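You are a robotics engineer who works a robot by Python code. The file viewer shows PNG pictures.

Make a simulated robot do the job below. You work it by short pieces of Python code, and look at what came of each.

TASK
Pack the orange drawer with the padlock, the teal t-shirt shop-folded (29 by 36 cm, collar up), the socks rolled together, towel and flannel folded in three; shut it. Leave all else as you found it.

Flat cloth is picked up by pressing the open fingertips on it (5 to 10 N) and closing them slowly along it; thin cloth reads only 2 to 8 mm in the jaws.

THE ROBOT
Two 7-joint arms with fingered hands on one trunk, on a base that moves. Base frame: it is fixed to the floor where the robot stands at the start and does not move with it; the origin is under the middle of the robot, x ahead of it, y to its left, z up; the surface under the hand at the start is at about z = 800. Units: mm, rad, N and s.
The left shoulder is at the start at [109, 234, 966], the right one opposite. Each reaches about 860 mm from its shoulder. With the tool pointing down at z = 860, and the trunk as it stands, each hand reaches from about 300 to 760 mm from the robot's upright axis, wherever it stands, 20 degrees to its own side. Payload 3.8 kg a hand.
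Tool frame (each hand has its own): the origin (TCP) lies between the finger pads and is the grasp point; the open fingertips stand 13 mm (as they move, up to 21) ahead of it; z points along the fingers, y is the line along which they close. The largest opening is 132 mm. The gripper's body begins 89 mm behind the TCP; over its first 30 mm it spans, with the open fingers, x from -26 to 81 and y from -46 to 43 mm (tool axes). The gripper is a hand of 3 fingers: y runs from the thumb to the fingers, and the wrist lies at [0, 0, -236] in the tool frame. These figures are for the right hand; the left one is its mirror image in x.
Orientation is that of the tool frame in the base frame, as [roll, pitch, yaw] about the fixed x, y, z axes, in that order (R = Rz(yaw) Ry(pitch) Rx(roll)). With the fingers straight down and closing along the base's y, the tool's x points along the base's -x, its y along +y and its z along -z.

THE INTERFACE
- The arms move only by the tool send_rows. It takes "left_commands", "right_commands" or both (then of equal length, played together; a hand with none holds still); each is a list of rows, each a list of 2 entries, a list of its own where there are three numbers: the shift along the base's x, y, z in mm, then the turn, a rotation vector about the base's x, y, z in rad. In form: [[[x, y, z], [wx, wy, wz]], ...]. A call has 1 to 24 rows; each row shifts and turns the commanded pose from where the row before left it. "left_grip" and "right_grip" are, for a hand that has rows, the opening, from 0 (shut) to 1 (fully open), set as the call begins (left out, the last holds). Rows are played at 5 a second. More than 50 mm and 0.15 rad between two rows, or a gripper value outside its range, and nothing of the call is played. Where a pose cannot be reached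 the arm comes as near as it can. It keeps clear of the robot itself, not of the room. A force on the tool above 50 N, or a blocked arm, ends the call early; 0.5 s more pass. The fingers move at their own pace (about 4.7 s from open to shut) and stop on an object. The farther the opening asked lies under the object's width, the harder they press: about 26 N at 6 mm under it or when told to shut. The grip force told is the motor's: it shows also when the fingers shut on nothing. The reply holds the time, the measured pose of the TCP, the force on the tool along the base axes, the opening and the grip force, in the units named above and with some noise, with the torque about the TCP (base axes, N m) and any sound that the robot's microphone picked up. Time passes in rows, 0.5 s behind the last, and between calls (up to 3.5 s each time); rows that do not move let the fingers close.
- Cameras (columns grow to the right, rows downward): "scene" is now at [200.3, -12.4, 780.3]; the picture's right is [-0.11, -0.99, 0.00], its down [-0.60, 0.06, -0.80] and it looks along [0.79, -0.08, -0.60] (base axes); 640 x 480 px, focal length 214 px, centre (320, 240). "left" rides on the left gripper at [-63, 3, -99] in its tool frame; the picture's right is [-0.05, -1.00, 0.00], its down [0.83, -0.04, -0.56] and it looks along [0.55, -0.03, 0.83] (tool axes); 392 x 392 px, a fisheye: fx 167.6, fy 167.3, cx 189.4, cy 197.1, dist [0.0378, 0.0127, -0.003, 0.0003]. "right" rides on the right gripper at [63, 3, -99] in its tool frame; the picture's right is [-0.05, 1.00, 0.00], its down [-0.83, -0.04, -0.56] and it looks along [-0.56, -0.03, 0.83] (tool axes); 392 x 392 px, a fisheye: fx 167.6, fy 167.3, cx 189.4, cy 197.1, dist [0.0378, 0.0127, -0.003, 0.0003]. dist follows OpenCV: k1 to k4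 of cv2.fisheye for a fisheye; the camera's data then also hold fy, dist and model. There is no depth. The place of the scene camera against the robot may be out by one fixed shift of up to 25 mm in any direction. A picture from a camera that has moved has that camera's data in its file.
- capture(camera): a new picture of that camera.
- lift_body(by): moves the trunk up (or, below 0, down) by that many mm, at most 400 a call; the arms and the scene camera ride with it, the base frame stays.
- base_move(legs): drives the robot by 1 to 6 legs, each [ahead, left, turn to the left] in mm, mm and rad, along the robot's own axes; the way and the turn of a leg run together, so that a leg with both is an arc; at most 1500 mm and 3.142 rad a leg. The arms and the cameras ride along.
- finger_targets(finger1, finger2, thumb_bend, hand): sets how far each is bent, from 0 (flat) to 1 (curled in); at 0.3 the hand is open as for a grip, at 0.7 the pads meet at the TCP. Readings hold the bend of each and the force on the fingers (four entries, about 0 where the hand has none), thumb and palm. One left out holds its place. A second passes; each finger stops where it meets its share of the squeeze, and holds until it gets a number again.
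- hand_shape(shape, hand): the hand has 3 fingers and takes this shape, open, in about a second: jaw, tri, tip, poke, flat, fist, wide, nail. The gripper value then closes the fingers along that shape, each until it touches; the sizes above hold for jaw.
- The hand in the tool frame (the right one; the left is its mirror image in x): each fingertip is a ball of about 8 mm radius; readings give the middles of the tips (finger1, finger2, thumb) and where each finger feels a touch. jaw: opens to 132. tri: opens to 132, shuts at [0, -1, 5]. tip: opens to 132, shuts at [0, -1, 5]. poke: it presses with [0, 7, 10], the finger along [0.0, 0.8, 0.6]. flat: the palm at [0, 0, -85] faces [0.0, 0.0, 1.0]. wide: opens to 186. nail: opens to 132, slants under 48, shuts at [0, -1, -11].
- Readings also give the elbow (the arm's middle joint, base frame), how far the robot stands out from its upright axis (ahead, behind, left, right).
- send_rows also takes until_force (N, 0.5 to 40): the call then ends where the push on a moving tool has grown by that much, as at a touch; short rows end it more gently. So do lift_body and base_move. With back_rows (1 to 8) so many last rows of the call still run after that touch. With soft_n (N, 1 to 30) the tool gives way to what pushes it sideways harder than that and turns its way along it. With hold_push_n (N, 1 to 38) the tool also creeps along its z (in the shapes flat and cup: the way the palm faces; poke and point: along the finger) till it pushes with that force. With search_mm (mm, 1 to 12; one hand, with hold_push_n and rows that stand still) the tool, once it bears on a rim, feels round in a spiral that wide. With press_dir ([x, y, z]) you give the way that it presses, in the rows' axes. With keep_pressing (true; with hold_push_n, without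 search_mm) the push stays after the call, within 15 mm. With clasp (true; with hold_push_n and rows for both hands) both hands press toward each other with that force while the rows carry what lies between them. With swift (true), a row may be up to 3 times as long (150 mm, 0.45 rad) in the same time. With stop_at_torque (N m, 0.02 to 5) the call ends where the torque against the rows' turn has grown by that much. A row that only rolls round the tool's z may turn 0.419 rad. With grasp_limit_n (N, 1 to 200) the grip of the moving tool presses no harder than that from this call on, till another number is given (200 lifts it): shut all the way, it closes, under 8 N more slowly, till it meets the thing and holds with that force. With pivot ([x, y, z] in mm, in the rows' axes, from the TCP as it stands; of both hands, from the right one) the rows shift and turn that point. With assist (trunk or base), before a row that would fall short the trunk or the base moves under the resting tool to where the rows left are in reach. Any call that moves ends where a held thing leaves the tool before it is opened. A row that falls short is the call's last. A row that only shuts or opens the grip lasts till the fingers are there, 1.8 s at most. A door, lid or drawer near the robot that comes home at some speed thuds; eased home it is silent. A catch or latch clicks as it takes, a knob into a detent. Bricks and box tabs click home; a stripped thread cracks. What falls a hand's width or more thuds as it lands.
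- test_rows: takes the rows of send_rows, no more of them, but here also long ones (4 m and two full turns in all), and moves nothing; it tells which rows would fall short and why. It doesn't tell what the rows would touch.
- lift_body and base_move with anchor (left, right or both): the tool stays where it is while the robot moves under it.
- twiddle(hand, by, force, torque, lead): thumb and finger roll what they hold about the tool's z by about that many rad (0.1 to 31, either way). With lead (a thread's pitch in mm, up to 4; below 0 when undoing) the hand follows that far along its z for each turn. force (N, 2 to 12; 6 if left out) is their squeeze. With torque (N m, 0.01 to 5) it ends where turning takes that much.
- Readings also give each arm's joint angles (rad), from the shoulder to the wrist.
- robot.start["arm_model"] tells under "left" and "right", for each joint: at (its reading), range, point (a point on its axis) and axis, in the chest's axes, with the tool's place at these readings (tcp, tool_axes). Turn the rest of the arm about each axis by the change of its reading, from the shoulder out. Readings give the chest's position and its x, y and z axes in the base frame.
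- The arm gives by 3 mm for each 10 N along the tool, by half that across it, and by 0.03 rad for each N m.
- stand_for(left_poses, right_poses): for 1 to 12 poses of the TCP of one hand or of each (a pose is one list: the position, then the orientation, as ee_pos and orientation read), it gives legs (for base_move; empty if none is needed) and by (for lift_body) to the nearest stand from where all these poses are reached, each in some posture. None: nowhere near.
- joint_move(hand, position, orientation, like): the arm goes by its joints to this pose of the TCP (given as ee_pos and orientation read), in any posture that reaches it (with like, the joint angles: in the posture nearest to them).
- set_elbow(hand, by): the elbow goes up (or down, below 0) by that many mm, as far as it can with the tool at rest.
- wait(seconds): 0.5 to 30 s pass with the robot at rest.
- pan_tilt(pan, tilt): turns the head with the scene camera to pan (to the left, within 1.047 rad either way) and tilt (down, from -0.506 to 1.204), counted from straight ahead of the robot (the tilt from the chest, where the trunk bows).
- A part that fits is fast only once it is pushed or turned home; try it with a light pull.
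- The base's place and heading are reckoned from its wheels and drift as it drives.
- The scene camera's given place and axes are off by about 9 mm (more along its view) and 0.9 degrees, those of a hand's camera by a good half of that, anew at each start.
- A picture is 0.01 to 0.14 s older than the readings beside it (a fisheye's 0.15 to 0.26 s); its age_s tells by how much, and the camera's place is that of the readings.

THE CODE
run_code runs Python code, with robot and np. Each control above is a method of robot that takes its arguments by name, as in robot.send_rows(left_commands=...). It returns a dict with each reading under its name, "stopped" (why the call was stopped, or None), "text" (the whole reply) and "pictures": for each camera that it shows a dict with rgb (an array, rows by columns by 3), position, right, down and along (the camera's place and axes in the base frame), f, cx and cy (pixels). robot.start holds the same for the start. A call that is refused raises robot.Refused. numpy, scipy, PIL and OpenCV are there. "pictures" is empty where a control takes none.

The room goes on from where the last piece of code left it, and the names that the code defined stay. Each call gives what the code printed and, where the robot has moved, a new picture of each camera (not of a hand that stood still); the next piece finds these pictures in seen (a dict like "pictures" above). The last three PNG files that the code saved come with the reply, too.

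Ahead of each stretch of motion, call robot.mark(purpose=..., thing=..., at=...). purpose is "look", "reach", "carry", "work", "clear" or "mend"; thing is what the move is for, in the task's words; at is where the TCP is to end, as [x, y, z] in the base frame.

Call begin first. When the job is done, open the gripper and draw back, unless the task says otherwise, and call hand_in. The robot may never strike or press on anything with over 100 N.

Request:
begin()

```text
The code runs in /workdir/runs/start0.
time: 0.0
left_ee_pos: [468.1, 200.0, 817.2]
left_orientation: [3.14, -0.002, 3.137]
left_wrist_force: [0.0, 0.0, 0.0]
left_wrist_torque: [0.0, 0.0, 0.0]
left_width: 131.8
left_gripper_force: 0.0
left_shape: jaw
left_bend: [0.3, 0.3, 0.3]
left_finger forces: [0.0, 0.0, 0.0, 0.1, 0.0, 0.0]
left_fingertips: [[-12.0, 74.0, 4.6], [12.2, 73.7, 4.3], [0.3, -74.9, 4.4]]
left_joint angles: [1.988, 1.347, -1.054, 2.056, -1.372, 1.709, -0.379]
left_elbow: [333.8, 462.9, 1008.1]
right_ee_pos: [400.7, -186.6, 894.1]
right_orientation: [-3.137, 0.005, 3.135]
right_wrist_force: [0.0, 0.0, 0.0]
right_wrist_torque: [0.0, 0.0, 0.0]
right_width: 131.8
right_gripper_force: 0.0
right_shape: jaw
right_bend: [0.3, 0.3, 0.3]
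right_finger forces: [0.0, 0.0, 0.1, 0.1, 0.1, 0.0]
right_fingertips: [[11.9, 73.9, 4.7], [-12.5, 73.0, 4.8], [-0.1, -75.5, 3.8]]
right_joint angles: [2.351, 1.436, -1.196, 2.204, 2.039, -1.714, -0.215]
right_elbow: [309.0, -465.0, 1076.0]
trunk travel left (down, up): [-261.0, 221.0]
robot x, y, heading: [2.3, -2.9, 0.003]
stands out: [550.0, 300.0, 530.0, 530.0]
chest position: [61.6, -0.1, 965.7]
chest axes: [[0.8219, 0.0, -0.5696], [0.0, 1.0, 0.0], [0.5696, 0.0, 0.8219]]
head pan, tilt: [-0.106, 0.648]
at 0 s; pictures: scene, right, left
```

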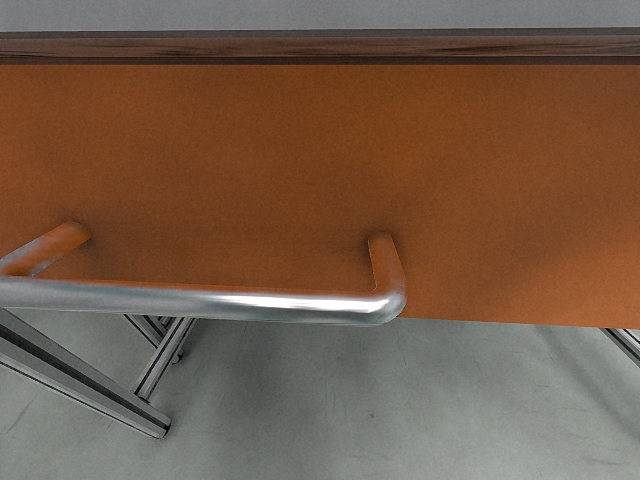

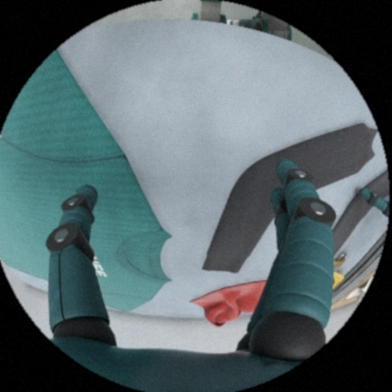

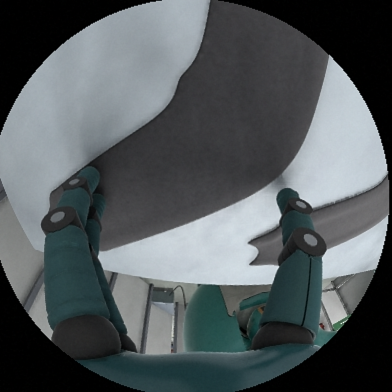

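```python
s=robot.start
for k,v in s.items():
    if k not in('pictures','text'): print(k,v)
for c,p in s['pictures'].items():
    print(c,{k:(v if k!='rgb' else v.shape) for k,v in p.items()})
print([m for m in dir(robot) if not m.startswith('_')])
import os; print(os.listdir('.'))
```

```text
stopped None
time 0.0
left_ee_pos [468.1, 200.0, 817.2]
left_orientation [3.14, -0.002, 3.137]
left_wrist_force [0.0, 0.0, 0.0]
left_wrist_torque [0.0, 0.0, 0.0]
left_width 131.8
left_gripper_force 0.0
left_shape jaw
left_bend [0.3, 0.3, 0.3]
left_finger forces [0.0, 0.0, 0.0, 0.1, 0.0, 0.0]
left_fingertips [[-12.0, 74.0, 4.6], [12.2, 73.7, 4.3], [0.3, -74.9, 4.4]]
left_joint angles [1.988, 1.347, -1.054, 2.056, -1.372, 1.709, -0.379]
left_elbow [333.8, 462.9, 1008.1]
right_ee_pos [400.7, -186.6, 894.1]
right_orientation [-3.137, 0.005, 3.135]
right_wrist_force [0.0, 0.0, 0.0]
right_wrist_torque [0.0, 0.0, 0.0]
right_width 131.8
right_gripper_force 0.0
right_shape jaw
right_bend [0.3, 0.3, 0.3]
right_finger forces [0.0, 0.0, 0.1, 0.1, 0.1, 0.0]
right_fingertips [[11.9, 73.9, 4.7], [-12.5, 73.0, 4.8], [-0.1, -75.5, 3.8]]
right_joint angles [2.351, 1.436, -1.196, 2.204, 2.039, -1.714, -0.215]
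right_elbow [309.0, -465.0, 1076.0]
trunk travel left (down, up) [-261.0, 221.0]
robot x, y, heading [2.3, -2.9, 0.003]
stands out [550.0, 300.0, 530.0, 530.0]
chest position [61.6, -0.1, 965.7]
chest axes [[0.8219, 0.0, -0.5696], [0.0, 1.0, 0.0], [0.5696, 0.0, 0.8219]]
head pan, tilt [-0.106, 0.648]
arm_model {'left': {'at': [1.98741, 1.34827, -1.05366, 2.056, -1.372, 1.70885, -0.37786], 'range': [[-1.15192, 2.96706], [-0.40143, 2.56563], [-2.56563, 2.56563], [0.03491, 2.51327], [-2.86234, 2.86234], [-2.00713, 2.00713], [-3.00197, 3.00197]], 'point': [[20.0, 173.9, 0.0], [38.7, 234.4, 27.4], [82.8, 308.7, 70.8], [200.3, 463.2, 189.7], [239.8, 386.6, 239.9], [284.2, 199.9, 304.0], [315.5, 200.0, 258.7]], 'axis': [[0.0, -0.9553, -0.2955], [-0.4047, -0.2702, 0.8736], [-0.4564, -0.7682, -0.449], [0.7436, -0.0521, -0.6666], [-0.2194, 0.9228, -0.3168], [0.7661, 0.364, 0.5298], [-0.5682, -0.0018, 0.8229]], 'slides': [False, False, False, False, False, False, False], 'tcp': [418.5, 200.3, 109.5], 'tool_axes': [[-0.8229, 0.0054, -0.5682], [0.0034, 1.0, 0.0045], [0.5682, 0.0018, -0.8229]]}, 'right': {'at': [2.35061, 1.43658, -1.1959, 2.20435, 2.03854, -1.71356, -0.21485], 'range': [[-1.15192, 2.96706], [-0.40143, 2.56563], [-2.56563, 2.56563], [0.03491, 2.51327], [-2.86234, 2.86234], [-2.00713, 2.00713], [-3.00197, 3.00197]], 'point': [[20.0, -173.9, 0.0], [34.5, -232.6, 33.2], [63.4, -308.0, 86.5], [141.1, -465.3, 231.5], [163.7, -380.9, 279.5], [183.7, -185.4, 327.7], [215.3, -185.7, 282.7]], 'axis': [[0.0, -0.9553, 0.2955], [0.7032, -0.2101, -0.6793], [0.2992, -0.7792, 0.5507], [-0.8905, -0.0207, 0.4545], [0.0991, 0.9662, 0.2382], [0.7979, -0.2202, 0.5612], [0.5744, -0.0044, -0.8185]], 'slides': [False, False, False, False, False, False, False], 'tcp': [319.5, -186.5, 134.3],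 'tool_axes': [[-0.8185, 0.0071, -0.5745], [0.0083, 1.0, 0.0004], [0.5744, -0.0044, -0.8185]]}}
scene {'position': array([200.3, -12.4, 780.3]), 'right': array([-0.1058, -0.9944,  0.    ]), 'down': array([-0.5993,  0.0638, -0.798 ]), 'along': array([ 0.7935, -0.0844, -0.6027]), 'f': 214.5, 'cx': 320.0, 'cy': 240.0, 'age_s': 0.044, 'rgb': (480, 640, 3)}
right {'position': array([ 337.5, -181.7,  993.2]), 'right': array([ 0.0597,  0.9983, -0.0043]), 'down': array([ 0.8266, -0.047 ,  0.5609]), 'along': array([ 0.5598, -0.037 , -0.8279]), 'f': 167.6, 'cx': 189.4, 'cy': 197.1, 'fy': 167.3, 'dist': array([ 0.0378,  0.0127, -0.003 ,  0.0003]), 'model': 'fisheye', 'age_s': 0.195, 'rgb': (392, 392, 3)}
left {'position': array([529.8, 203.7, 915.3]), 'right': array([ 0.046 , -0.9989, -0.0016]), 'down': array([-0.8303, -0.0391,  0.556 ]), 'along': array([-0.5554, -0.0242, -0.8313]), 'f': 167.6, 'cx': 189.4, 'cy': 197.1, 'fy': 167.3, 'dist': array([ 0.0378,  0.0127, -0.003 ,  0.0003]), 'model': 'fisheye', 'age_s': 0.177, 'rgb': (392, 392, 3)}
['Refused', 'start']
['now.json', '.link', '.new', '.mark', '.shown', 'printed.txt', 'pics']
at 0 s; pictures: none, as the robot has not moved
```

```python
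from PIL import Image
import cv2
def show(r,keys=None):
    for k,v in r.items():
        if k in('pictures','text','arm_model'): continue
        if keys is None or any(q in k for q in keys): print(k,v)
robot.mark(purpose="look",thing="the table with the things to pack",at=[468,200,1037])
r=robot.lift_body(by=220)
print(r['text'])
```

```text
time: 3.3
left_ee_pos: [469.2, 200.5, 1035.0]
left_orientation: [3.137, -0.009, 3.135]
left_wrist_force: [0.0, 0.3, -0.1]
left_wrist_torque: [-0.05, -0.01, 0.0]
left_width: 131.8
left_gripper_force: 0.1
left_shape: jaw
left_bend: [0.3, 0.3, 0.3]
left_finger forces: [0.0, 0.0, 0.1, 0.0, 0.0, 0.0]
left_fingertips: [[-12.0, 74.0, 4.6], [12.2, 73.7, 4.3], [0.3, -74.9, 4.4]]
left_joint angles: [1.464, 1.023, -0.984, 1.702, -1.513, 1.784, -0.583]
left_elbow: [287.0, 427.0, 1210.0]
right_ee_pos: [401.7, -186.8, 1112.5]
right_orientation: [-3.134, 0.0, 3.135]
right_wrist_force: [-0.4, 0.0, 0.0]
right_wrist_torque: [0.0, -0.08, -0.01]
right_width: 131.8
right_gripper_force: 0.2
right_shape: jaw
right_bend: [0.3, 0.3, 0.3]
right_finger forces: [0.1, 0.0, 0.1, 0.0, 0.1, 0.0]
right_fingertips: [[11.9, 73.9, 4.7], [-12.5, 73.0, 4.8], [-0.1, -75.5, 3.8]]
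right_joint angles: [1.58, 1.105, -0.895, 1.906, 1.827, -1.887, -0.36]
right_elbow: [274.0, -438.0, 1251.0]
trunk travel left (down, up): [-481.0, 1.0]
robot x, y, heading: [2.5, -2.9, 0.003]
stands out: [560.0, 280.0, 500.0, 510.0]
chest position: [-16.5, 0.1, 1183.0]
chest axes: [[0.9921, 0.0, -0.1252], [0.0, 1.0, 0.0], [0.1252, 0.0, 0.9921]]
head pan, tilt: [-0.106, 0.648]
at 3 s; pictures: scene, right, left
```

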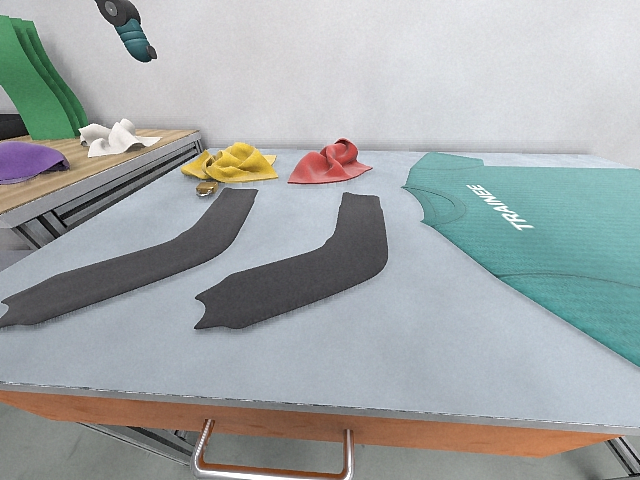

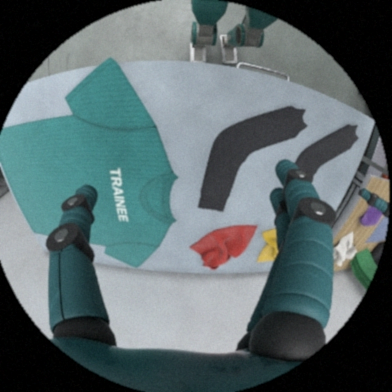

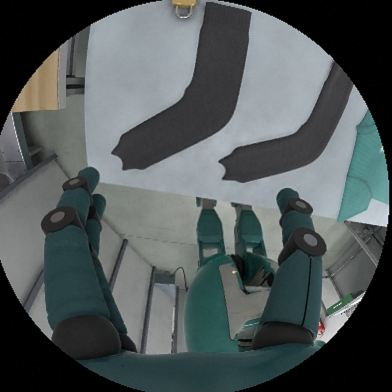

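```python
import pickle
P={}
def save(p,name,scale=2):
    im=Image.fromarray(p['rgb']); im=im.resize((im.width*scale,im.height*scale),Image.LANCZOS); im.save(name)
def cap(c):
    r=robot.capture(camera=c); return r['pictures'][c]
P['s0']=seen['scene'];P['l0']=seen['left'];P['r0']=seen['right']
for c in seen: print(c,{k:(v if k!='rgb' else v.shape) for k,v in seen[c].items()})
robot.mark(purpose="look",thing="the t-shirt and the table",at=[402,-187,1112])
r=robot.pan_tilt(pan=-0.75,tilt=0.648)
P['s1']=cap('scene'); save(P['s1'],'a.png')
r=robot.pan_tilt(pan=0.6,tilt=0.648)
P['s2']=cap('scene'); save(P['s2'],'b.png')
save(P['r0'],'c.png',3)
```

```text
scene {'position': array([ 225.3,  -12.3, 1033.6]), 'right': array([-1.058e-01, -9.944e-01,  1.000e-04]), 'down': array([-0.5999,  0.0638, -0.7976]), 'along': array([ 0.7931, -0.0844, -0.6032]), 'f': 214.5, 'cx': 320.0, 'cy': 240.0, 'age_s': 0.021, 'rgb': (480, 640, 3)}
right {'position': array([ 339.2, -181.9, 1211.6]), 'right': array([ 0.0596,  0.9983, -0.0065]), 'down': array([ 0.8297, -0.0459,  0.5563]), 'along': array([ 0.5551, -0.0384, -0.831 ]), 'f': 167.6, 'cx': 189.4, 'cy': 197.1, 'fy': 167.3, 'dist': array([ 0.0378,  0.0127, -0.003 ,  0.0003]), 'model': 'fisheye', 'age_s': 0.205, 'rgb': (392, 392, 3)}
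left {'position': array([ 531.9,  203.5, 1132.5]), 'right': array([ 0.0439, -0.999 , -0.0052]), 'down': array([-0.8263, -0.0392,  0.5619]), 'along': array([-0.5616, -0.0203, -0.8272]), 'f': 167.6, 'cx': 189.4, 'cy': 197.1, 'fy': 167.3, 'dist': array([ 0.0378,  0.0127, -0.003 ,  0.0003]), 'model': 'fisheye', 'age_s': 0.186, 'rgb': (392, 392, 3)}
at 7 s; pictures: scene, a.png, b.png, c.png
```

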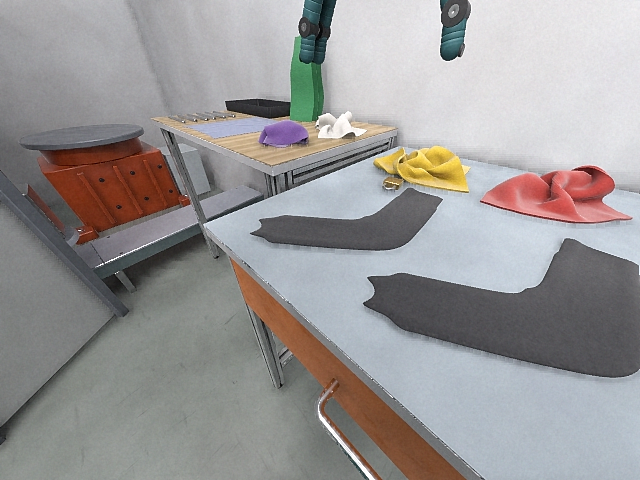

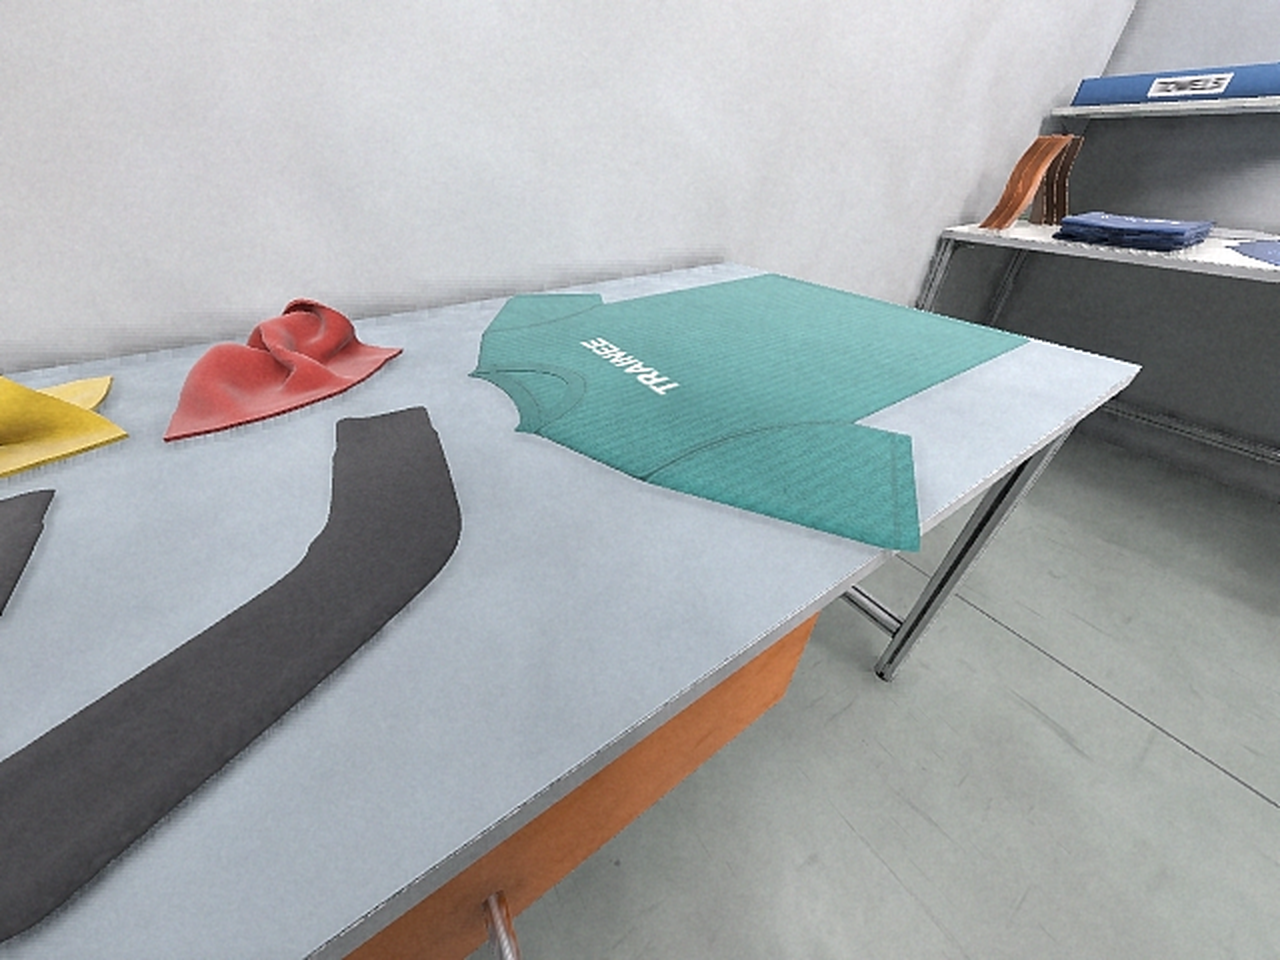

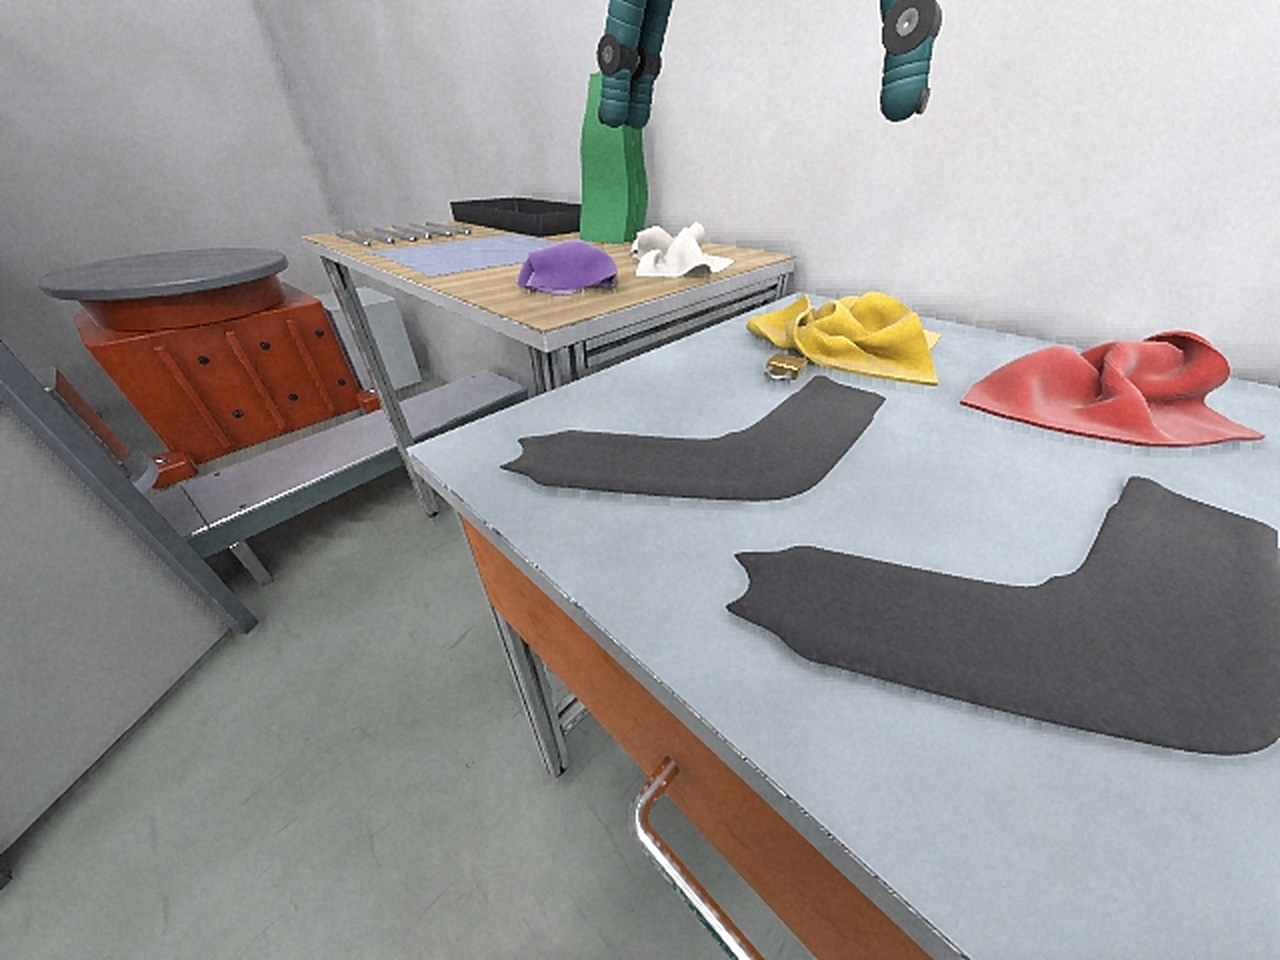

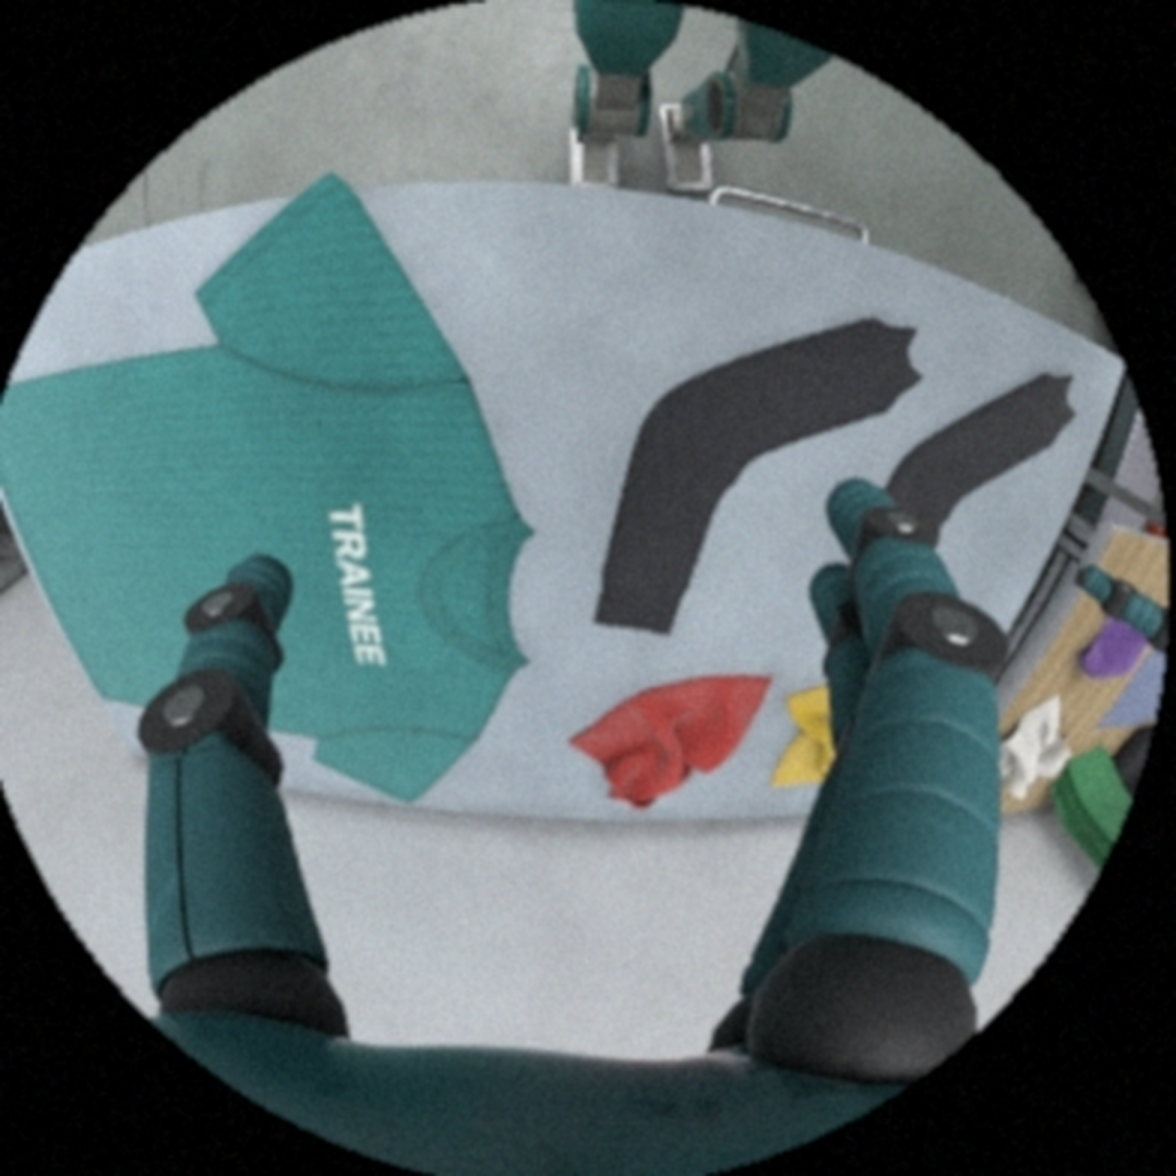

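```python
def proj(p,X):
    X=np.asarray(X,float); d=X-p['position']
    x=d@p['right'];y=d@p['down'];z=d@p['along']
    if p.get('model')=='fisheye':
        r=np.hypot(x,y); th=np.arctan2(r,z); k=p['dist']
        td=th*(1+k[0]*th**2+k[1]*th**4+k[2]*th**6+k[3]*th**8)
        s=td/np.maximum(r,1e-9)
        u=p['cx']+p['f']*x*s; v=p['cy']+p['fy']*y*s
        ok=th<1.15
    else:
        zz=np.maximum(z,1e-6)
        u=p['cx']+p['f']*x/zz; v=p['cy']+p['f']*y/zz; ok=z>1
    return u,v,ok
def ray(p,u,v):
    if p.get('model')=='fisheye':
        a=(u-p['cx'])/p['f'];b=(v-p['cy'])/p['fy'];td=np.hypot(a,b);th=td;k=p['dist']
        for _ in range(20): th=td/(1+k[0]*th**2+k[1]*th**4+k[2]*th**6+k[3]*th**8)
        s=np.sin(th)/max(td,1e-9); d=a*s*p['right']+b*s*p['down']+np.cos(th)*p['along']
    else:
        d=(u-p['cx'])/p['f']*p['right']+(v-p['cy'])/p['f']*p['down']+p['along']
    return d/np.linalg.norm(d)
def hit(p,u,v,z=800):
    d=ray(p,u,v); t=(z-p['position'][2])/d[2]; return p['position']+t*d
def tri(obs):
    A=np.zeros((3,3));b=np.zeros(3)
    for p,u,v in obs:
        d=ray(p,u,v);M=np.eye(3)-np.outer(d,d);A+=M;b+=M@p['position']
    X=np.linalg.solve(A,b)
    return X,[float(np.linalg.norm(np.cross(X-p['position'],ray(p,u,v)))) for p,u,v in obs]
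def ortho(p,x0,x1,y0,y1,z=800,s=1.0,grid=100,name=None):
    # picture: up = +x, left = +y
    xs=np.arange(x1,x0,-1/s);ys=np.arange(y1,y0,-1/s)
    Y,X=np.meshgrid(ys,xs);W=np.stack([X,Y,np.full_like(X,z)],-1)
    u,v,ok=proj(p,W)
    im=cv2.remap(p['rgb'],u.astype(np.float32),v.astype(np.float32),cv2.INTER_CUBIC)
    im[~ok]=0
    im=np.ascontiguousarray(im)
    if grid:
        ov=im.copy()
        for x in range(int(np.ceil(x0/grid))*grid,int(x1)+1,grid):
            r=int(round((x1-x)*s));cv2.line(ov,(0,r),(im.shape[1],r),(255,255,0),1)
        for y in range(int(np.ceil(y0/grid))*grid,int(y1)+1,grid):
            c=int(round((y1-y)*s));cv2.line(ov,(c,0),(c,im.shape[0]),(255,255,0),1)
        im=cv2.addWeighted(ov,0.4,im,0.6,0)
        for x in range(int(np.ceil(x0/grid))*grid,int(x1)+1,grid):
            r=int(round((x1-x)*s));cv2.putText(im,str(x),(2,r-2),0,0.45,(255,0,255),1)
        for y in range(int(np.ceil(y0/grid))*grid,int(y1)+1,grid):
            c=int(round((y1-y)*s));cv2.putText(im,str(y),(c+2,12),0,0.45,(255,0,255),1)
    if name: Image.fromarray(im).save(name)
    return im
ortho(P['s0'],200,1150,-1100,600,s=0.8,name='a.png')
ortho(P['s1'],200,1150,-1100,600,s=0.8,name='b.png')
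ortho(P['r0'],200,1150,-1100,600,s=0.8,name='c.png');
```

```text
at 7 s; pictures: a.png, b.png, c.png
```

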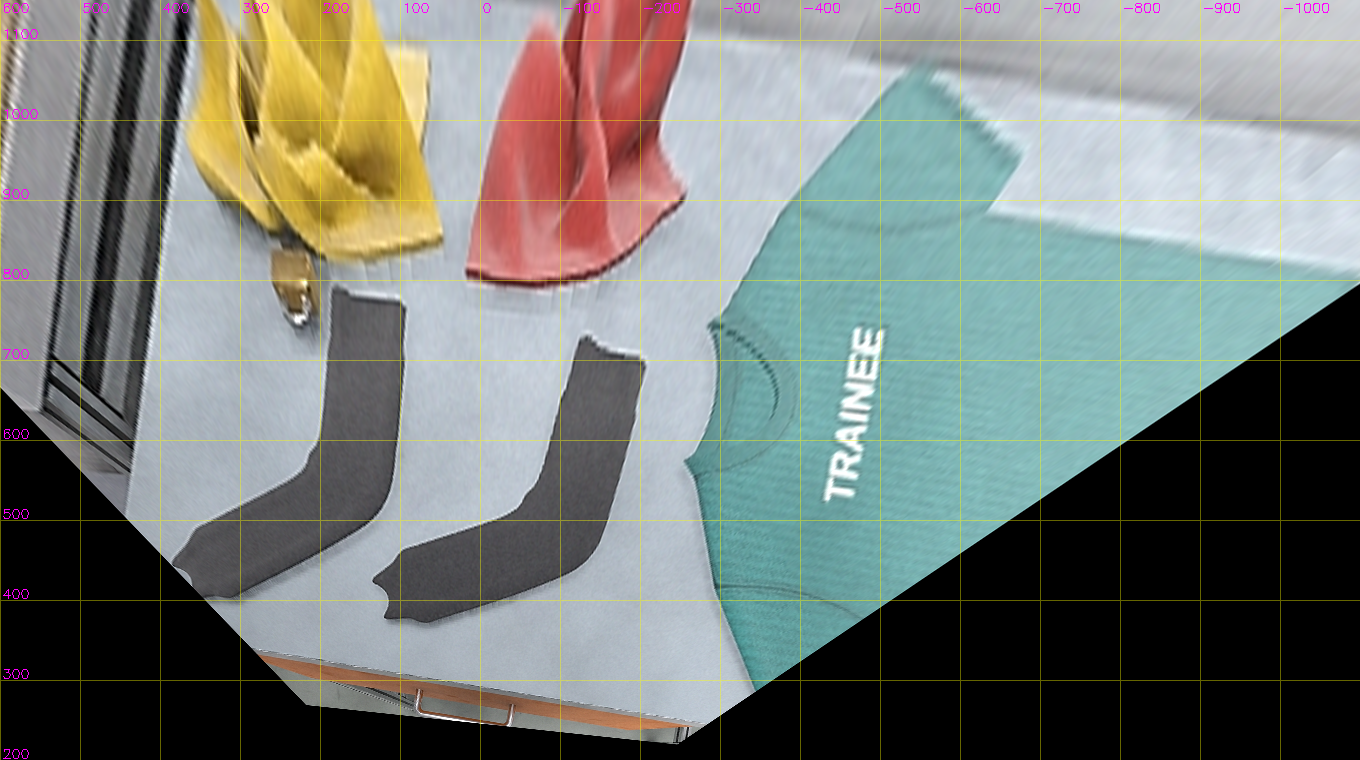

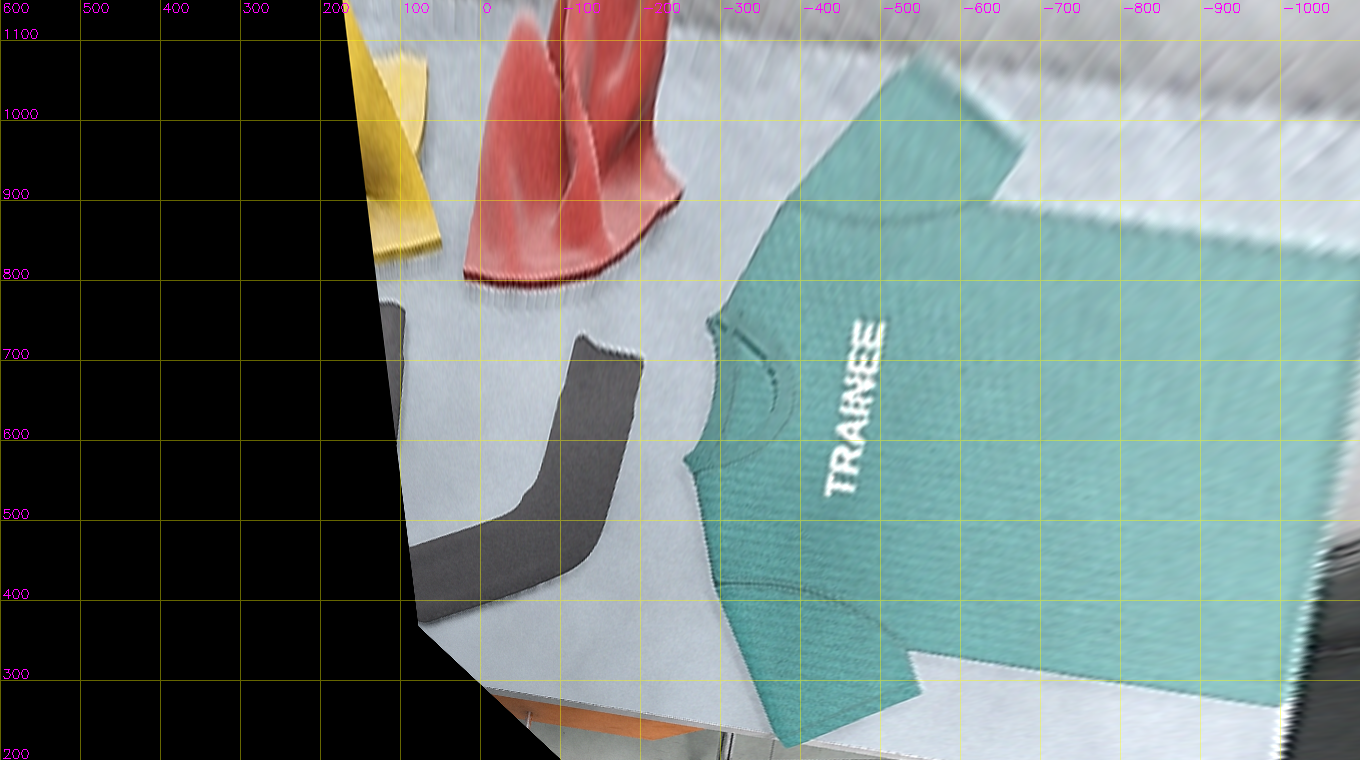

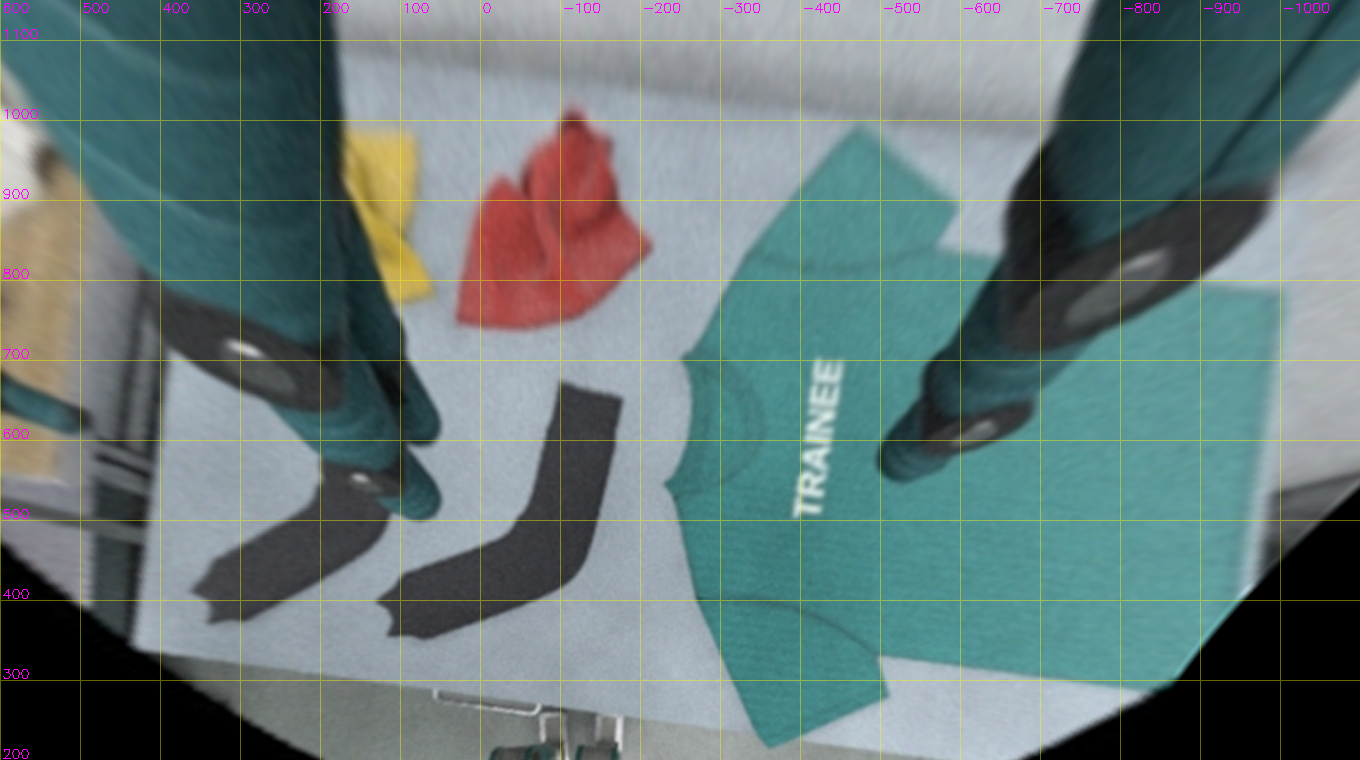

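```python
import time
P['rs']=robot.start['pictures']['right'];P['ls']=robot.start['pictures']['left'];P['ss']=robot.start['pictures']['scene']
def capavg(c,n=4):
    ps=[cap(c) for _ in range(n)]
    p=dict(ps[-1]); p['rgb']=np.clip(np.mean([q['rgb'].astype(float) for q in ps],0)+.5,0,255).astype(np.uint8)
    for k in('position','right','down','along'): p[k]=np.mean([q[k] for q in ps],0)
    return p
t=time.time()
P['l0']=capavg('left');P['r0']=capavg('right');P['s2']=capavg('scene')
print(time.time()-t)
ortho(P['l0'],200,900,-400,500,s=1.2,name='a.png')
ortho(P['s2'],200,1200,-400,700,s=1.0,name='b.png')
ortho(P['rs'],200,900,-700,300,s=1.2,name='c.png');
```

```text
3.1750431060791016
at 7 s; pictures: a.png, b.png, c.png
```

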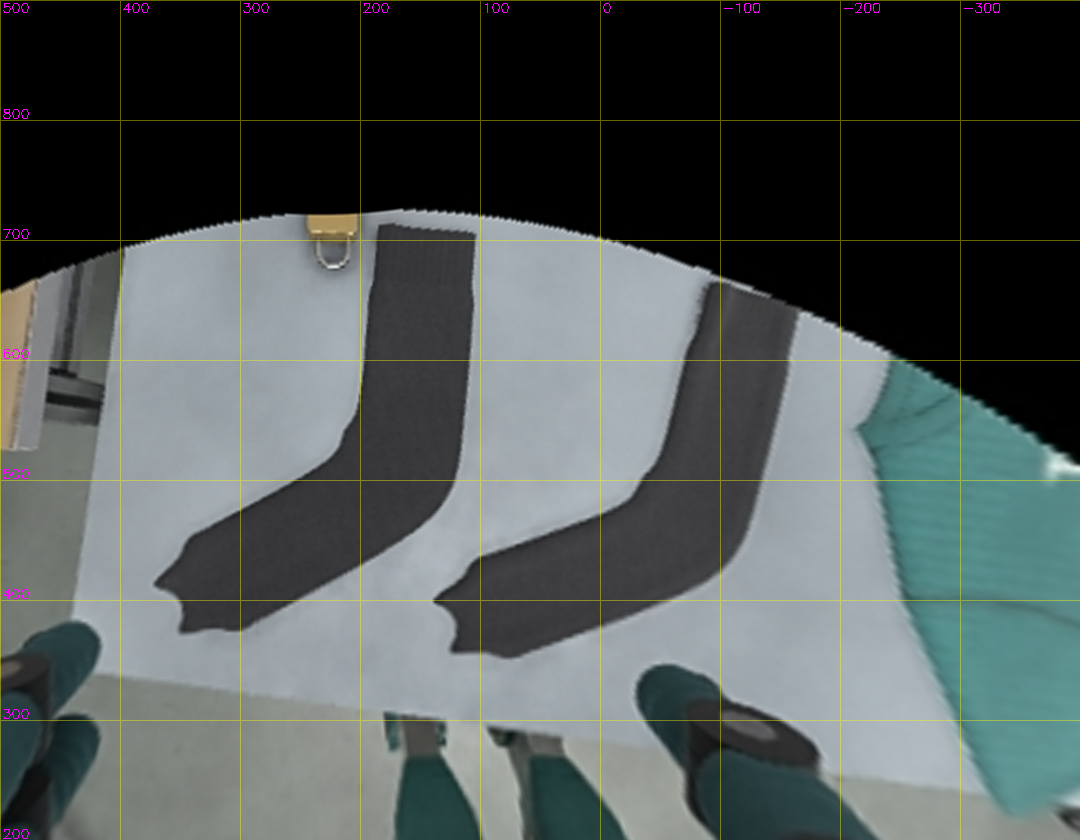

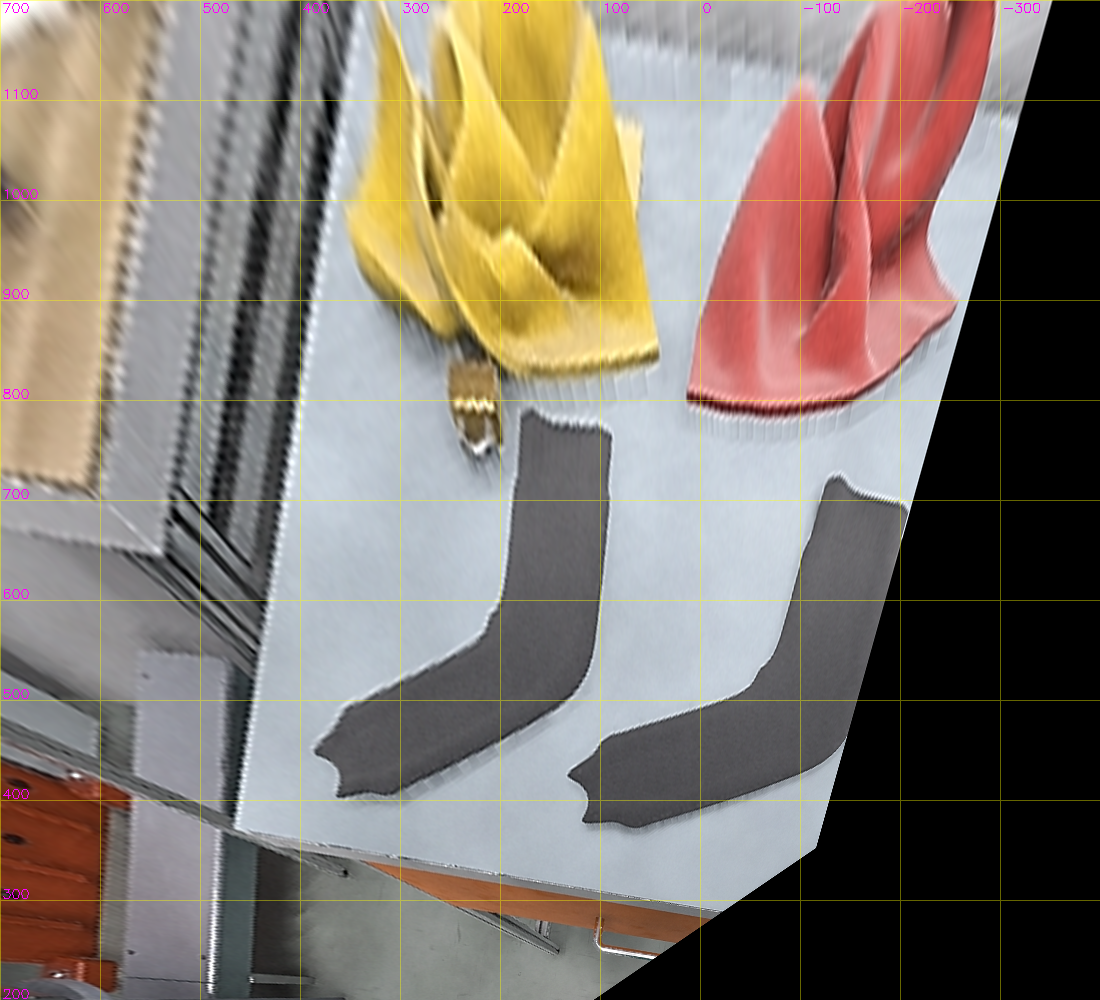

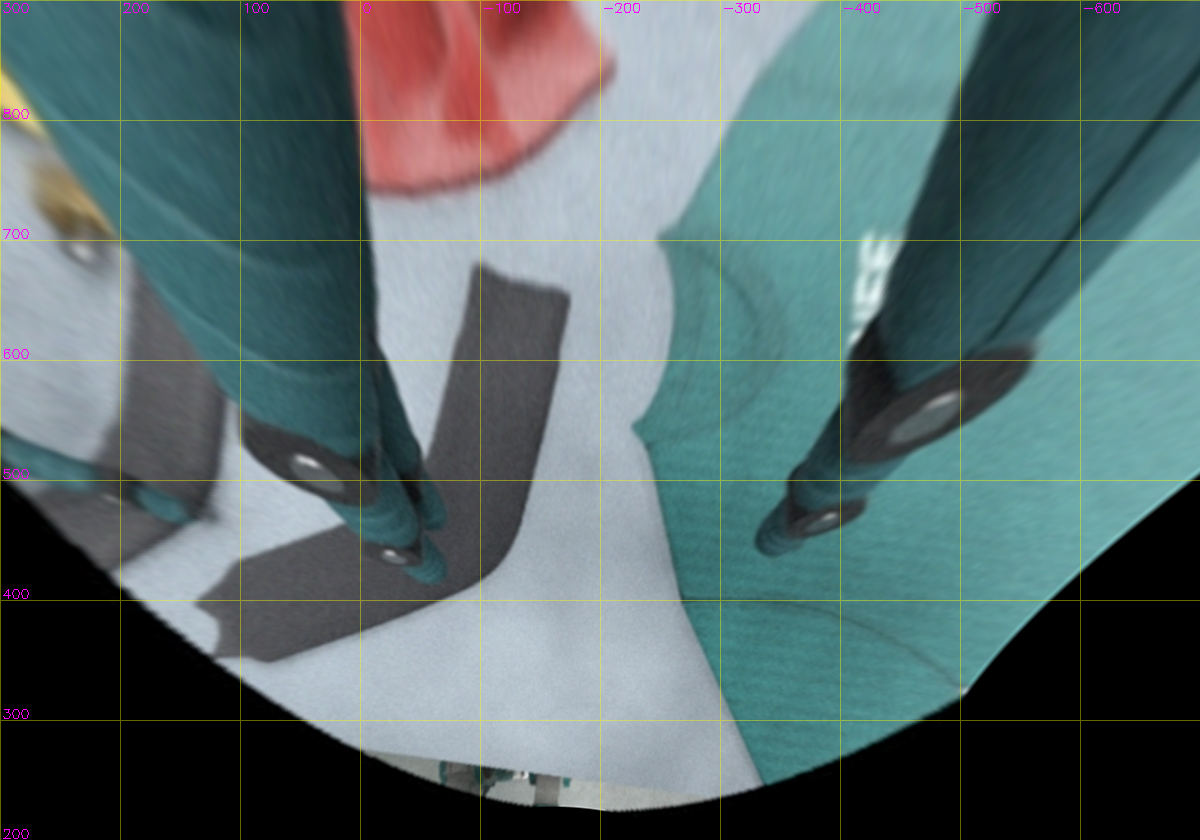

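```python
from scipy.spatial.transform import Rotation as Rot
from scipy.optimize import least_squares
def o2p(key,x1,y1,s,d):
    out={}
    for n,(c,r) in d.items():
        u,v,_=proj(P[key],np.array([x1-r/s,y1-c/s,800.])); out[n]=(float(u),float(v))
    return out
OBS={}
OBS['l0']=o2p('l0',900,500,1.2,dict(A1=(155,583),A2=(180,633),AcL=(379,225),AcR=(475,233),B1=(434,600),B2=(451,652),cn=(858,428),sn=(905,600)))
OBS['s2']=o2p('s2',1200,700,1,dict(A1=(315,751),A2=(337,797),AcL=(522,408),AcR=(612,431),B1=(568,775),B2=(583,822),BcL=(828,476),r1=(687,398),r2=(958,300),y1=(658,358),TFL=(236,829)))
OBS['rs']=o2p('rs',900,300,1.2,dict(B1=(195,604),BcL=(474,264),BcR=(570,294),cn=(632,427),cf=(657,236),sn=(682,599),r2=(615,68),an=(965,690)))
OBS['r0']=o2p('r0',1150,600,.8,dict(A1=(190,592),A2=(207,624),B1=(376,602),B2=(388,636),BcL=(561,381),BcR=(623,399),cn=(664,484),cf=(682,357),sn=(697,598),n1=(768,748),n2=(889,696),an=(879,656),f1=(861,124),f2=(958,206),af=(939,248),r1=(457,322),r2=(653,246),y1=(433,295),TFL=(134,650)))
OBS['s0']=o2p('s0',1150,600,.8,dict(A1=(172,566),AcL=(333,286),AcR=(406,304),B1=(373,580),B2=(385,618),BcL=(582,336),BcR=(646,361),cn=(685,461),cf=(709,323),sn=(715,586),r1=(466,274),r2=(686,197),y1=(443,243),f1=(925,60),f2=(1022,153),af=(987,211)))
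OBS['s1']=o2p('s1',1150,600,.8,dict(BcL=(578,334),BcR=(644,359),cn=(683,459),cf=(707,320),sn=(715,583),n1=(787,747),n2=(922,692),an=(907,651),r1=(464,276),r2=(684,193),y1=(441,246),f1=(922,50),f2=(1025,147),af=(992,202)))
CAL={'scene':np.zeros(9),'left':np.zeros(6),'right':np.zeros(6)}
def fix(p,c,cal=None,head=0.0):
    cal=(cal or CAL)[c]; q=dict(p)
    R=np.stack([p['right'],p['down'],p['along']],1)
    U,_,Vt=np.linalg.svd(R);R=U@Vt
    q['position']=p['position']+R@cal[:3]
    if c=='scene': q['position']=q['position']+Rot.from_euler('z',head).apply(cal[6:9])
    R2=R@Rot.from_rotvec(cal[3:6]).as_matrix()
    q['right'],q['down'],q['along']=R2.T
    return q
cam={'s':'scene','l':'left','r':'right'}
names=sorted({n for o in OBS.values() for n in o})
X0={n:next(hit(P[k],*OBS[k][n],803) for k in ('r0','l0','s0') if n in OBS[k]) for n in names}
Rl=Rot.from_euler('xyz',[3.137,-0.009,3.135]); tl=np.array([469.2,200.5,1035.0])
tips=[tl+Rl.apply(t) for t in ([-12,74,4.6],[12.2,73.7,4.3],[.3,-74.9,4.4])]
def unpack(x): return {'scene':x[:9],'left':x[9:15],'right':x[15:21]},x[21],x[22:].reshape(-1,3)
def res(x):
    cal,z,X=unpack(x);r=[]
    for k,o in OBS.items():
        q=fix(P[k],cam[k[0]],cal)
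        for n,(u,v) in o.items():
            a,b,_=proj(q,X[names.index(n)]); r+=[(a-u)/0.8,(b-v)/0.8]
    for i,n in enumerate(names): r.append((X[i,2]-z-(0 if n=='TFL' else 4))/(0.5 if n=='TFL' else 2))
    r+=list(cal['scene']/np.array([5,5,7,.01,.01,.01,14,14,14]))
    for c in('left','right'): r+=list(cal[c]/np.array([3.5,3.5,4,.006,.006,.006]))
    r.append((z-800)/3)
    q=fix(P['s2'],'scene',cal);a,b,_=proj(q,tips[2]); r+=[(a-452.5)/4,(b-48.5)/4]
    q=fix(P['s0'],'scene',cal);a,b,_=proj(q,tips[2]); r+=[(a-142)/4,(b-51)/4]
    return np.array(r)
x0=np.r_[np.zeros(21),800,np.array([X0[n] for n in names]).ravel()]
sol=least_squares(res,x0,loss='soft_l1'); CAL,zt,X=unpack(sol.x)
np.set_printoptions(precision=3,suppress=True,linewidth=150)
print(CAL,zt,np.sqrt(np.mean(sol.fun**2)),sol.fun[-4:])
L={n:X[i] for i,n in enumerate(names)}
for n in names: print(n,L[n].round(0))
ortho(fix(P['s0'],'scene'),150,1150,-1100,600,z=803,s=0.8,name='a.png')
ortho(fix(P['s1'],'scene'),150,1150,-1100,600,z=803,s=0.8,name='b.png');
```

```text
{'scene': array([ -2.879,   1.786,  -0.172,  -0.016,  -0.014,  -0.013,  -5.619,   7.135, -14.811]), 'left': array([ 0.748,  0.74 , -1.766,  0.002, -0.   ,  0.001]), 'right': array([ 3.112, -2.17 ,  5.172,  0.005,  0.005,  0.01 ])} 793.2909628040084 0.5766619919705448 [-0.41   1.653 -0.119  0.407]
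A1 [412. 373. 796.]
A2 [372. 351. 797.]
AcL [716. 183. 800.]
AcR [709. 102. 797.]
B1 [399. 137. 797.]
B2 [355. 123. 797.]
BcL [672. -96. 800.]
BcR [ 649. -172.  798.]
TFL [342. 448. 793.]
af [ 828. -558.  796.]
an [ 326. -486.  797.]
cf [ 698. -244.  796.]
cn [ 543. -223.  796.]
f1 [ 980. -469.  798.]
f2 [ 880. -585.  797.]
n1 [ 213. -351.  797.]
n2 [ 278. -500.  798.]
r1 [746.  34. 797.]
r2 [ 834. -212.  798.]
sn [ 400. -262.  797.]
y1 [779.  61. 797.]
at 7 s; pictures: a.png, b.png
```

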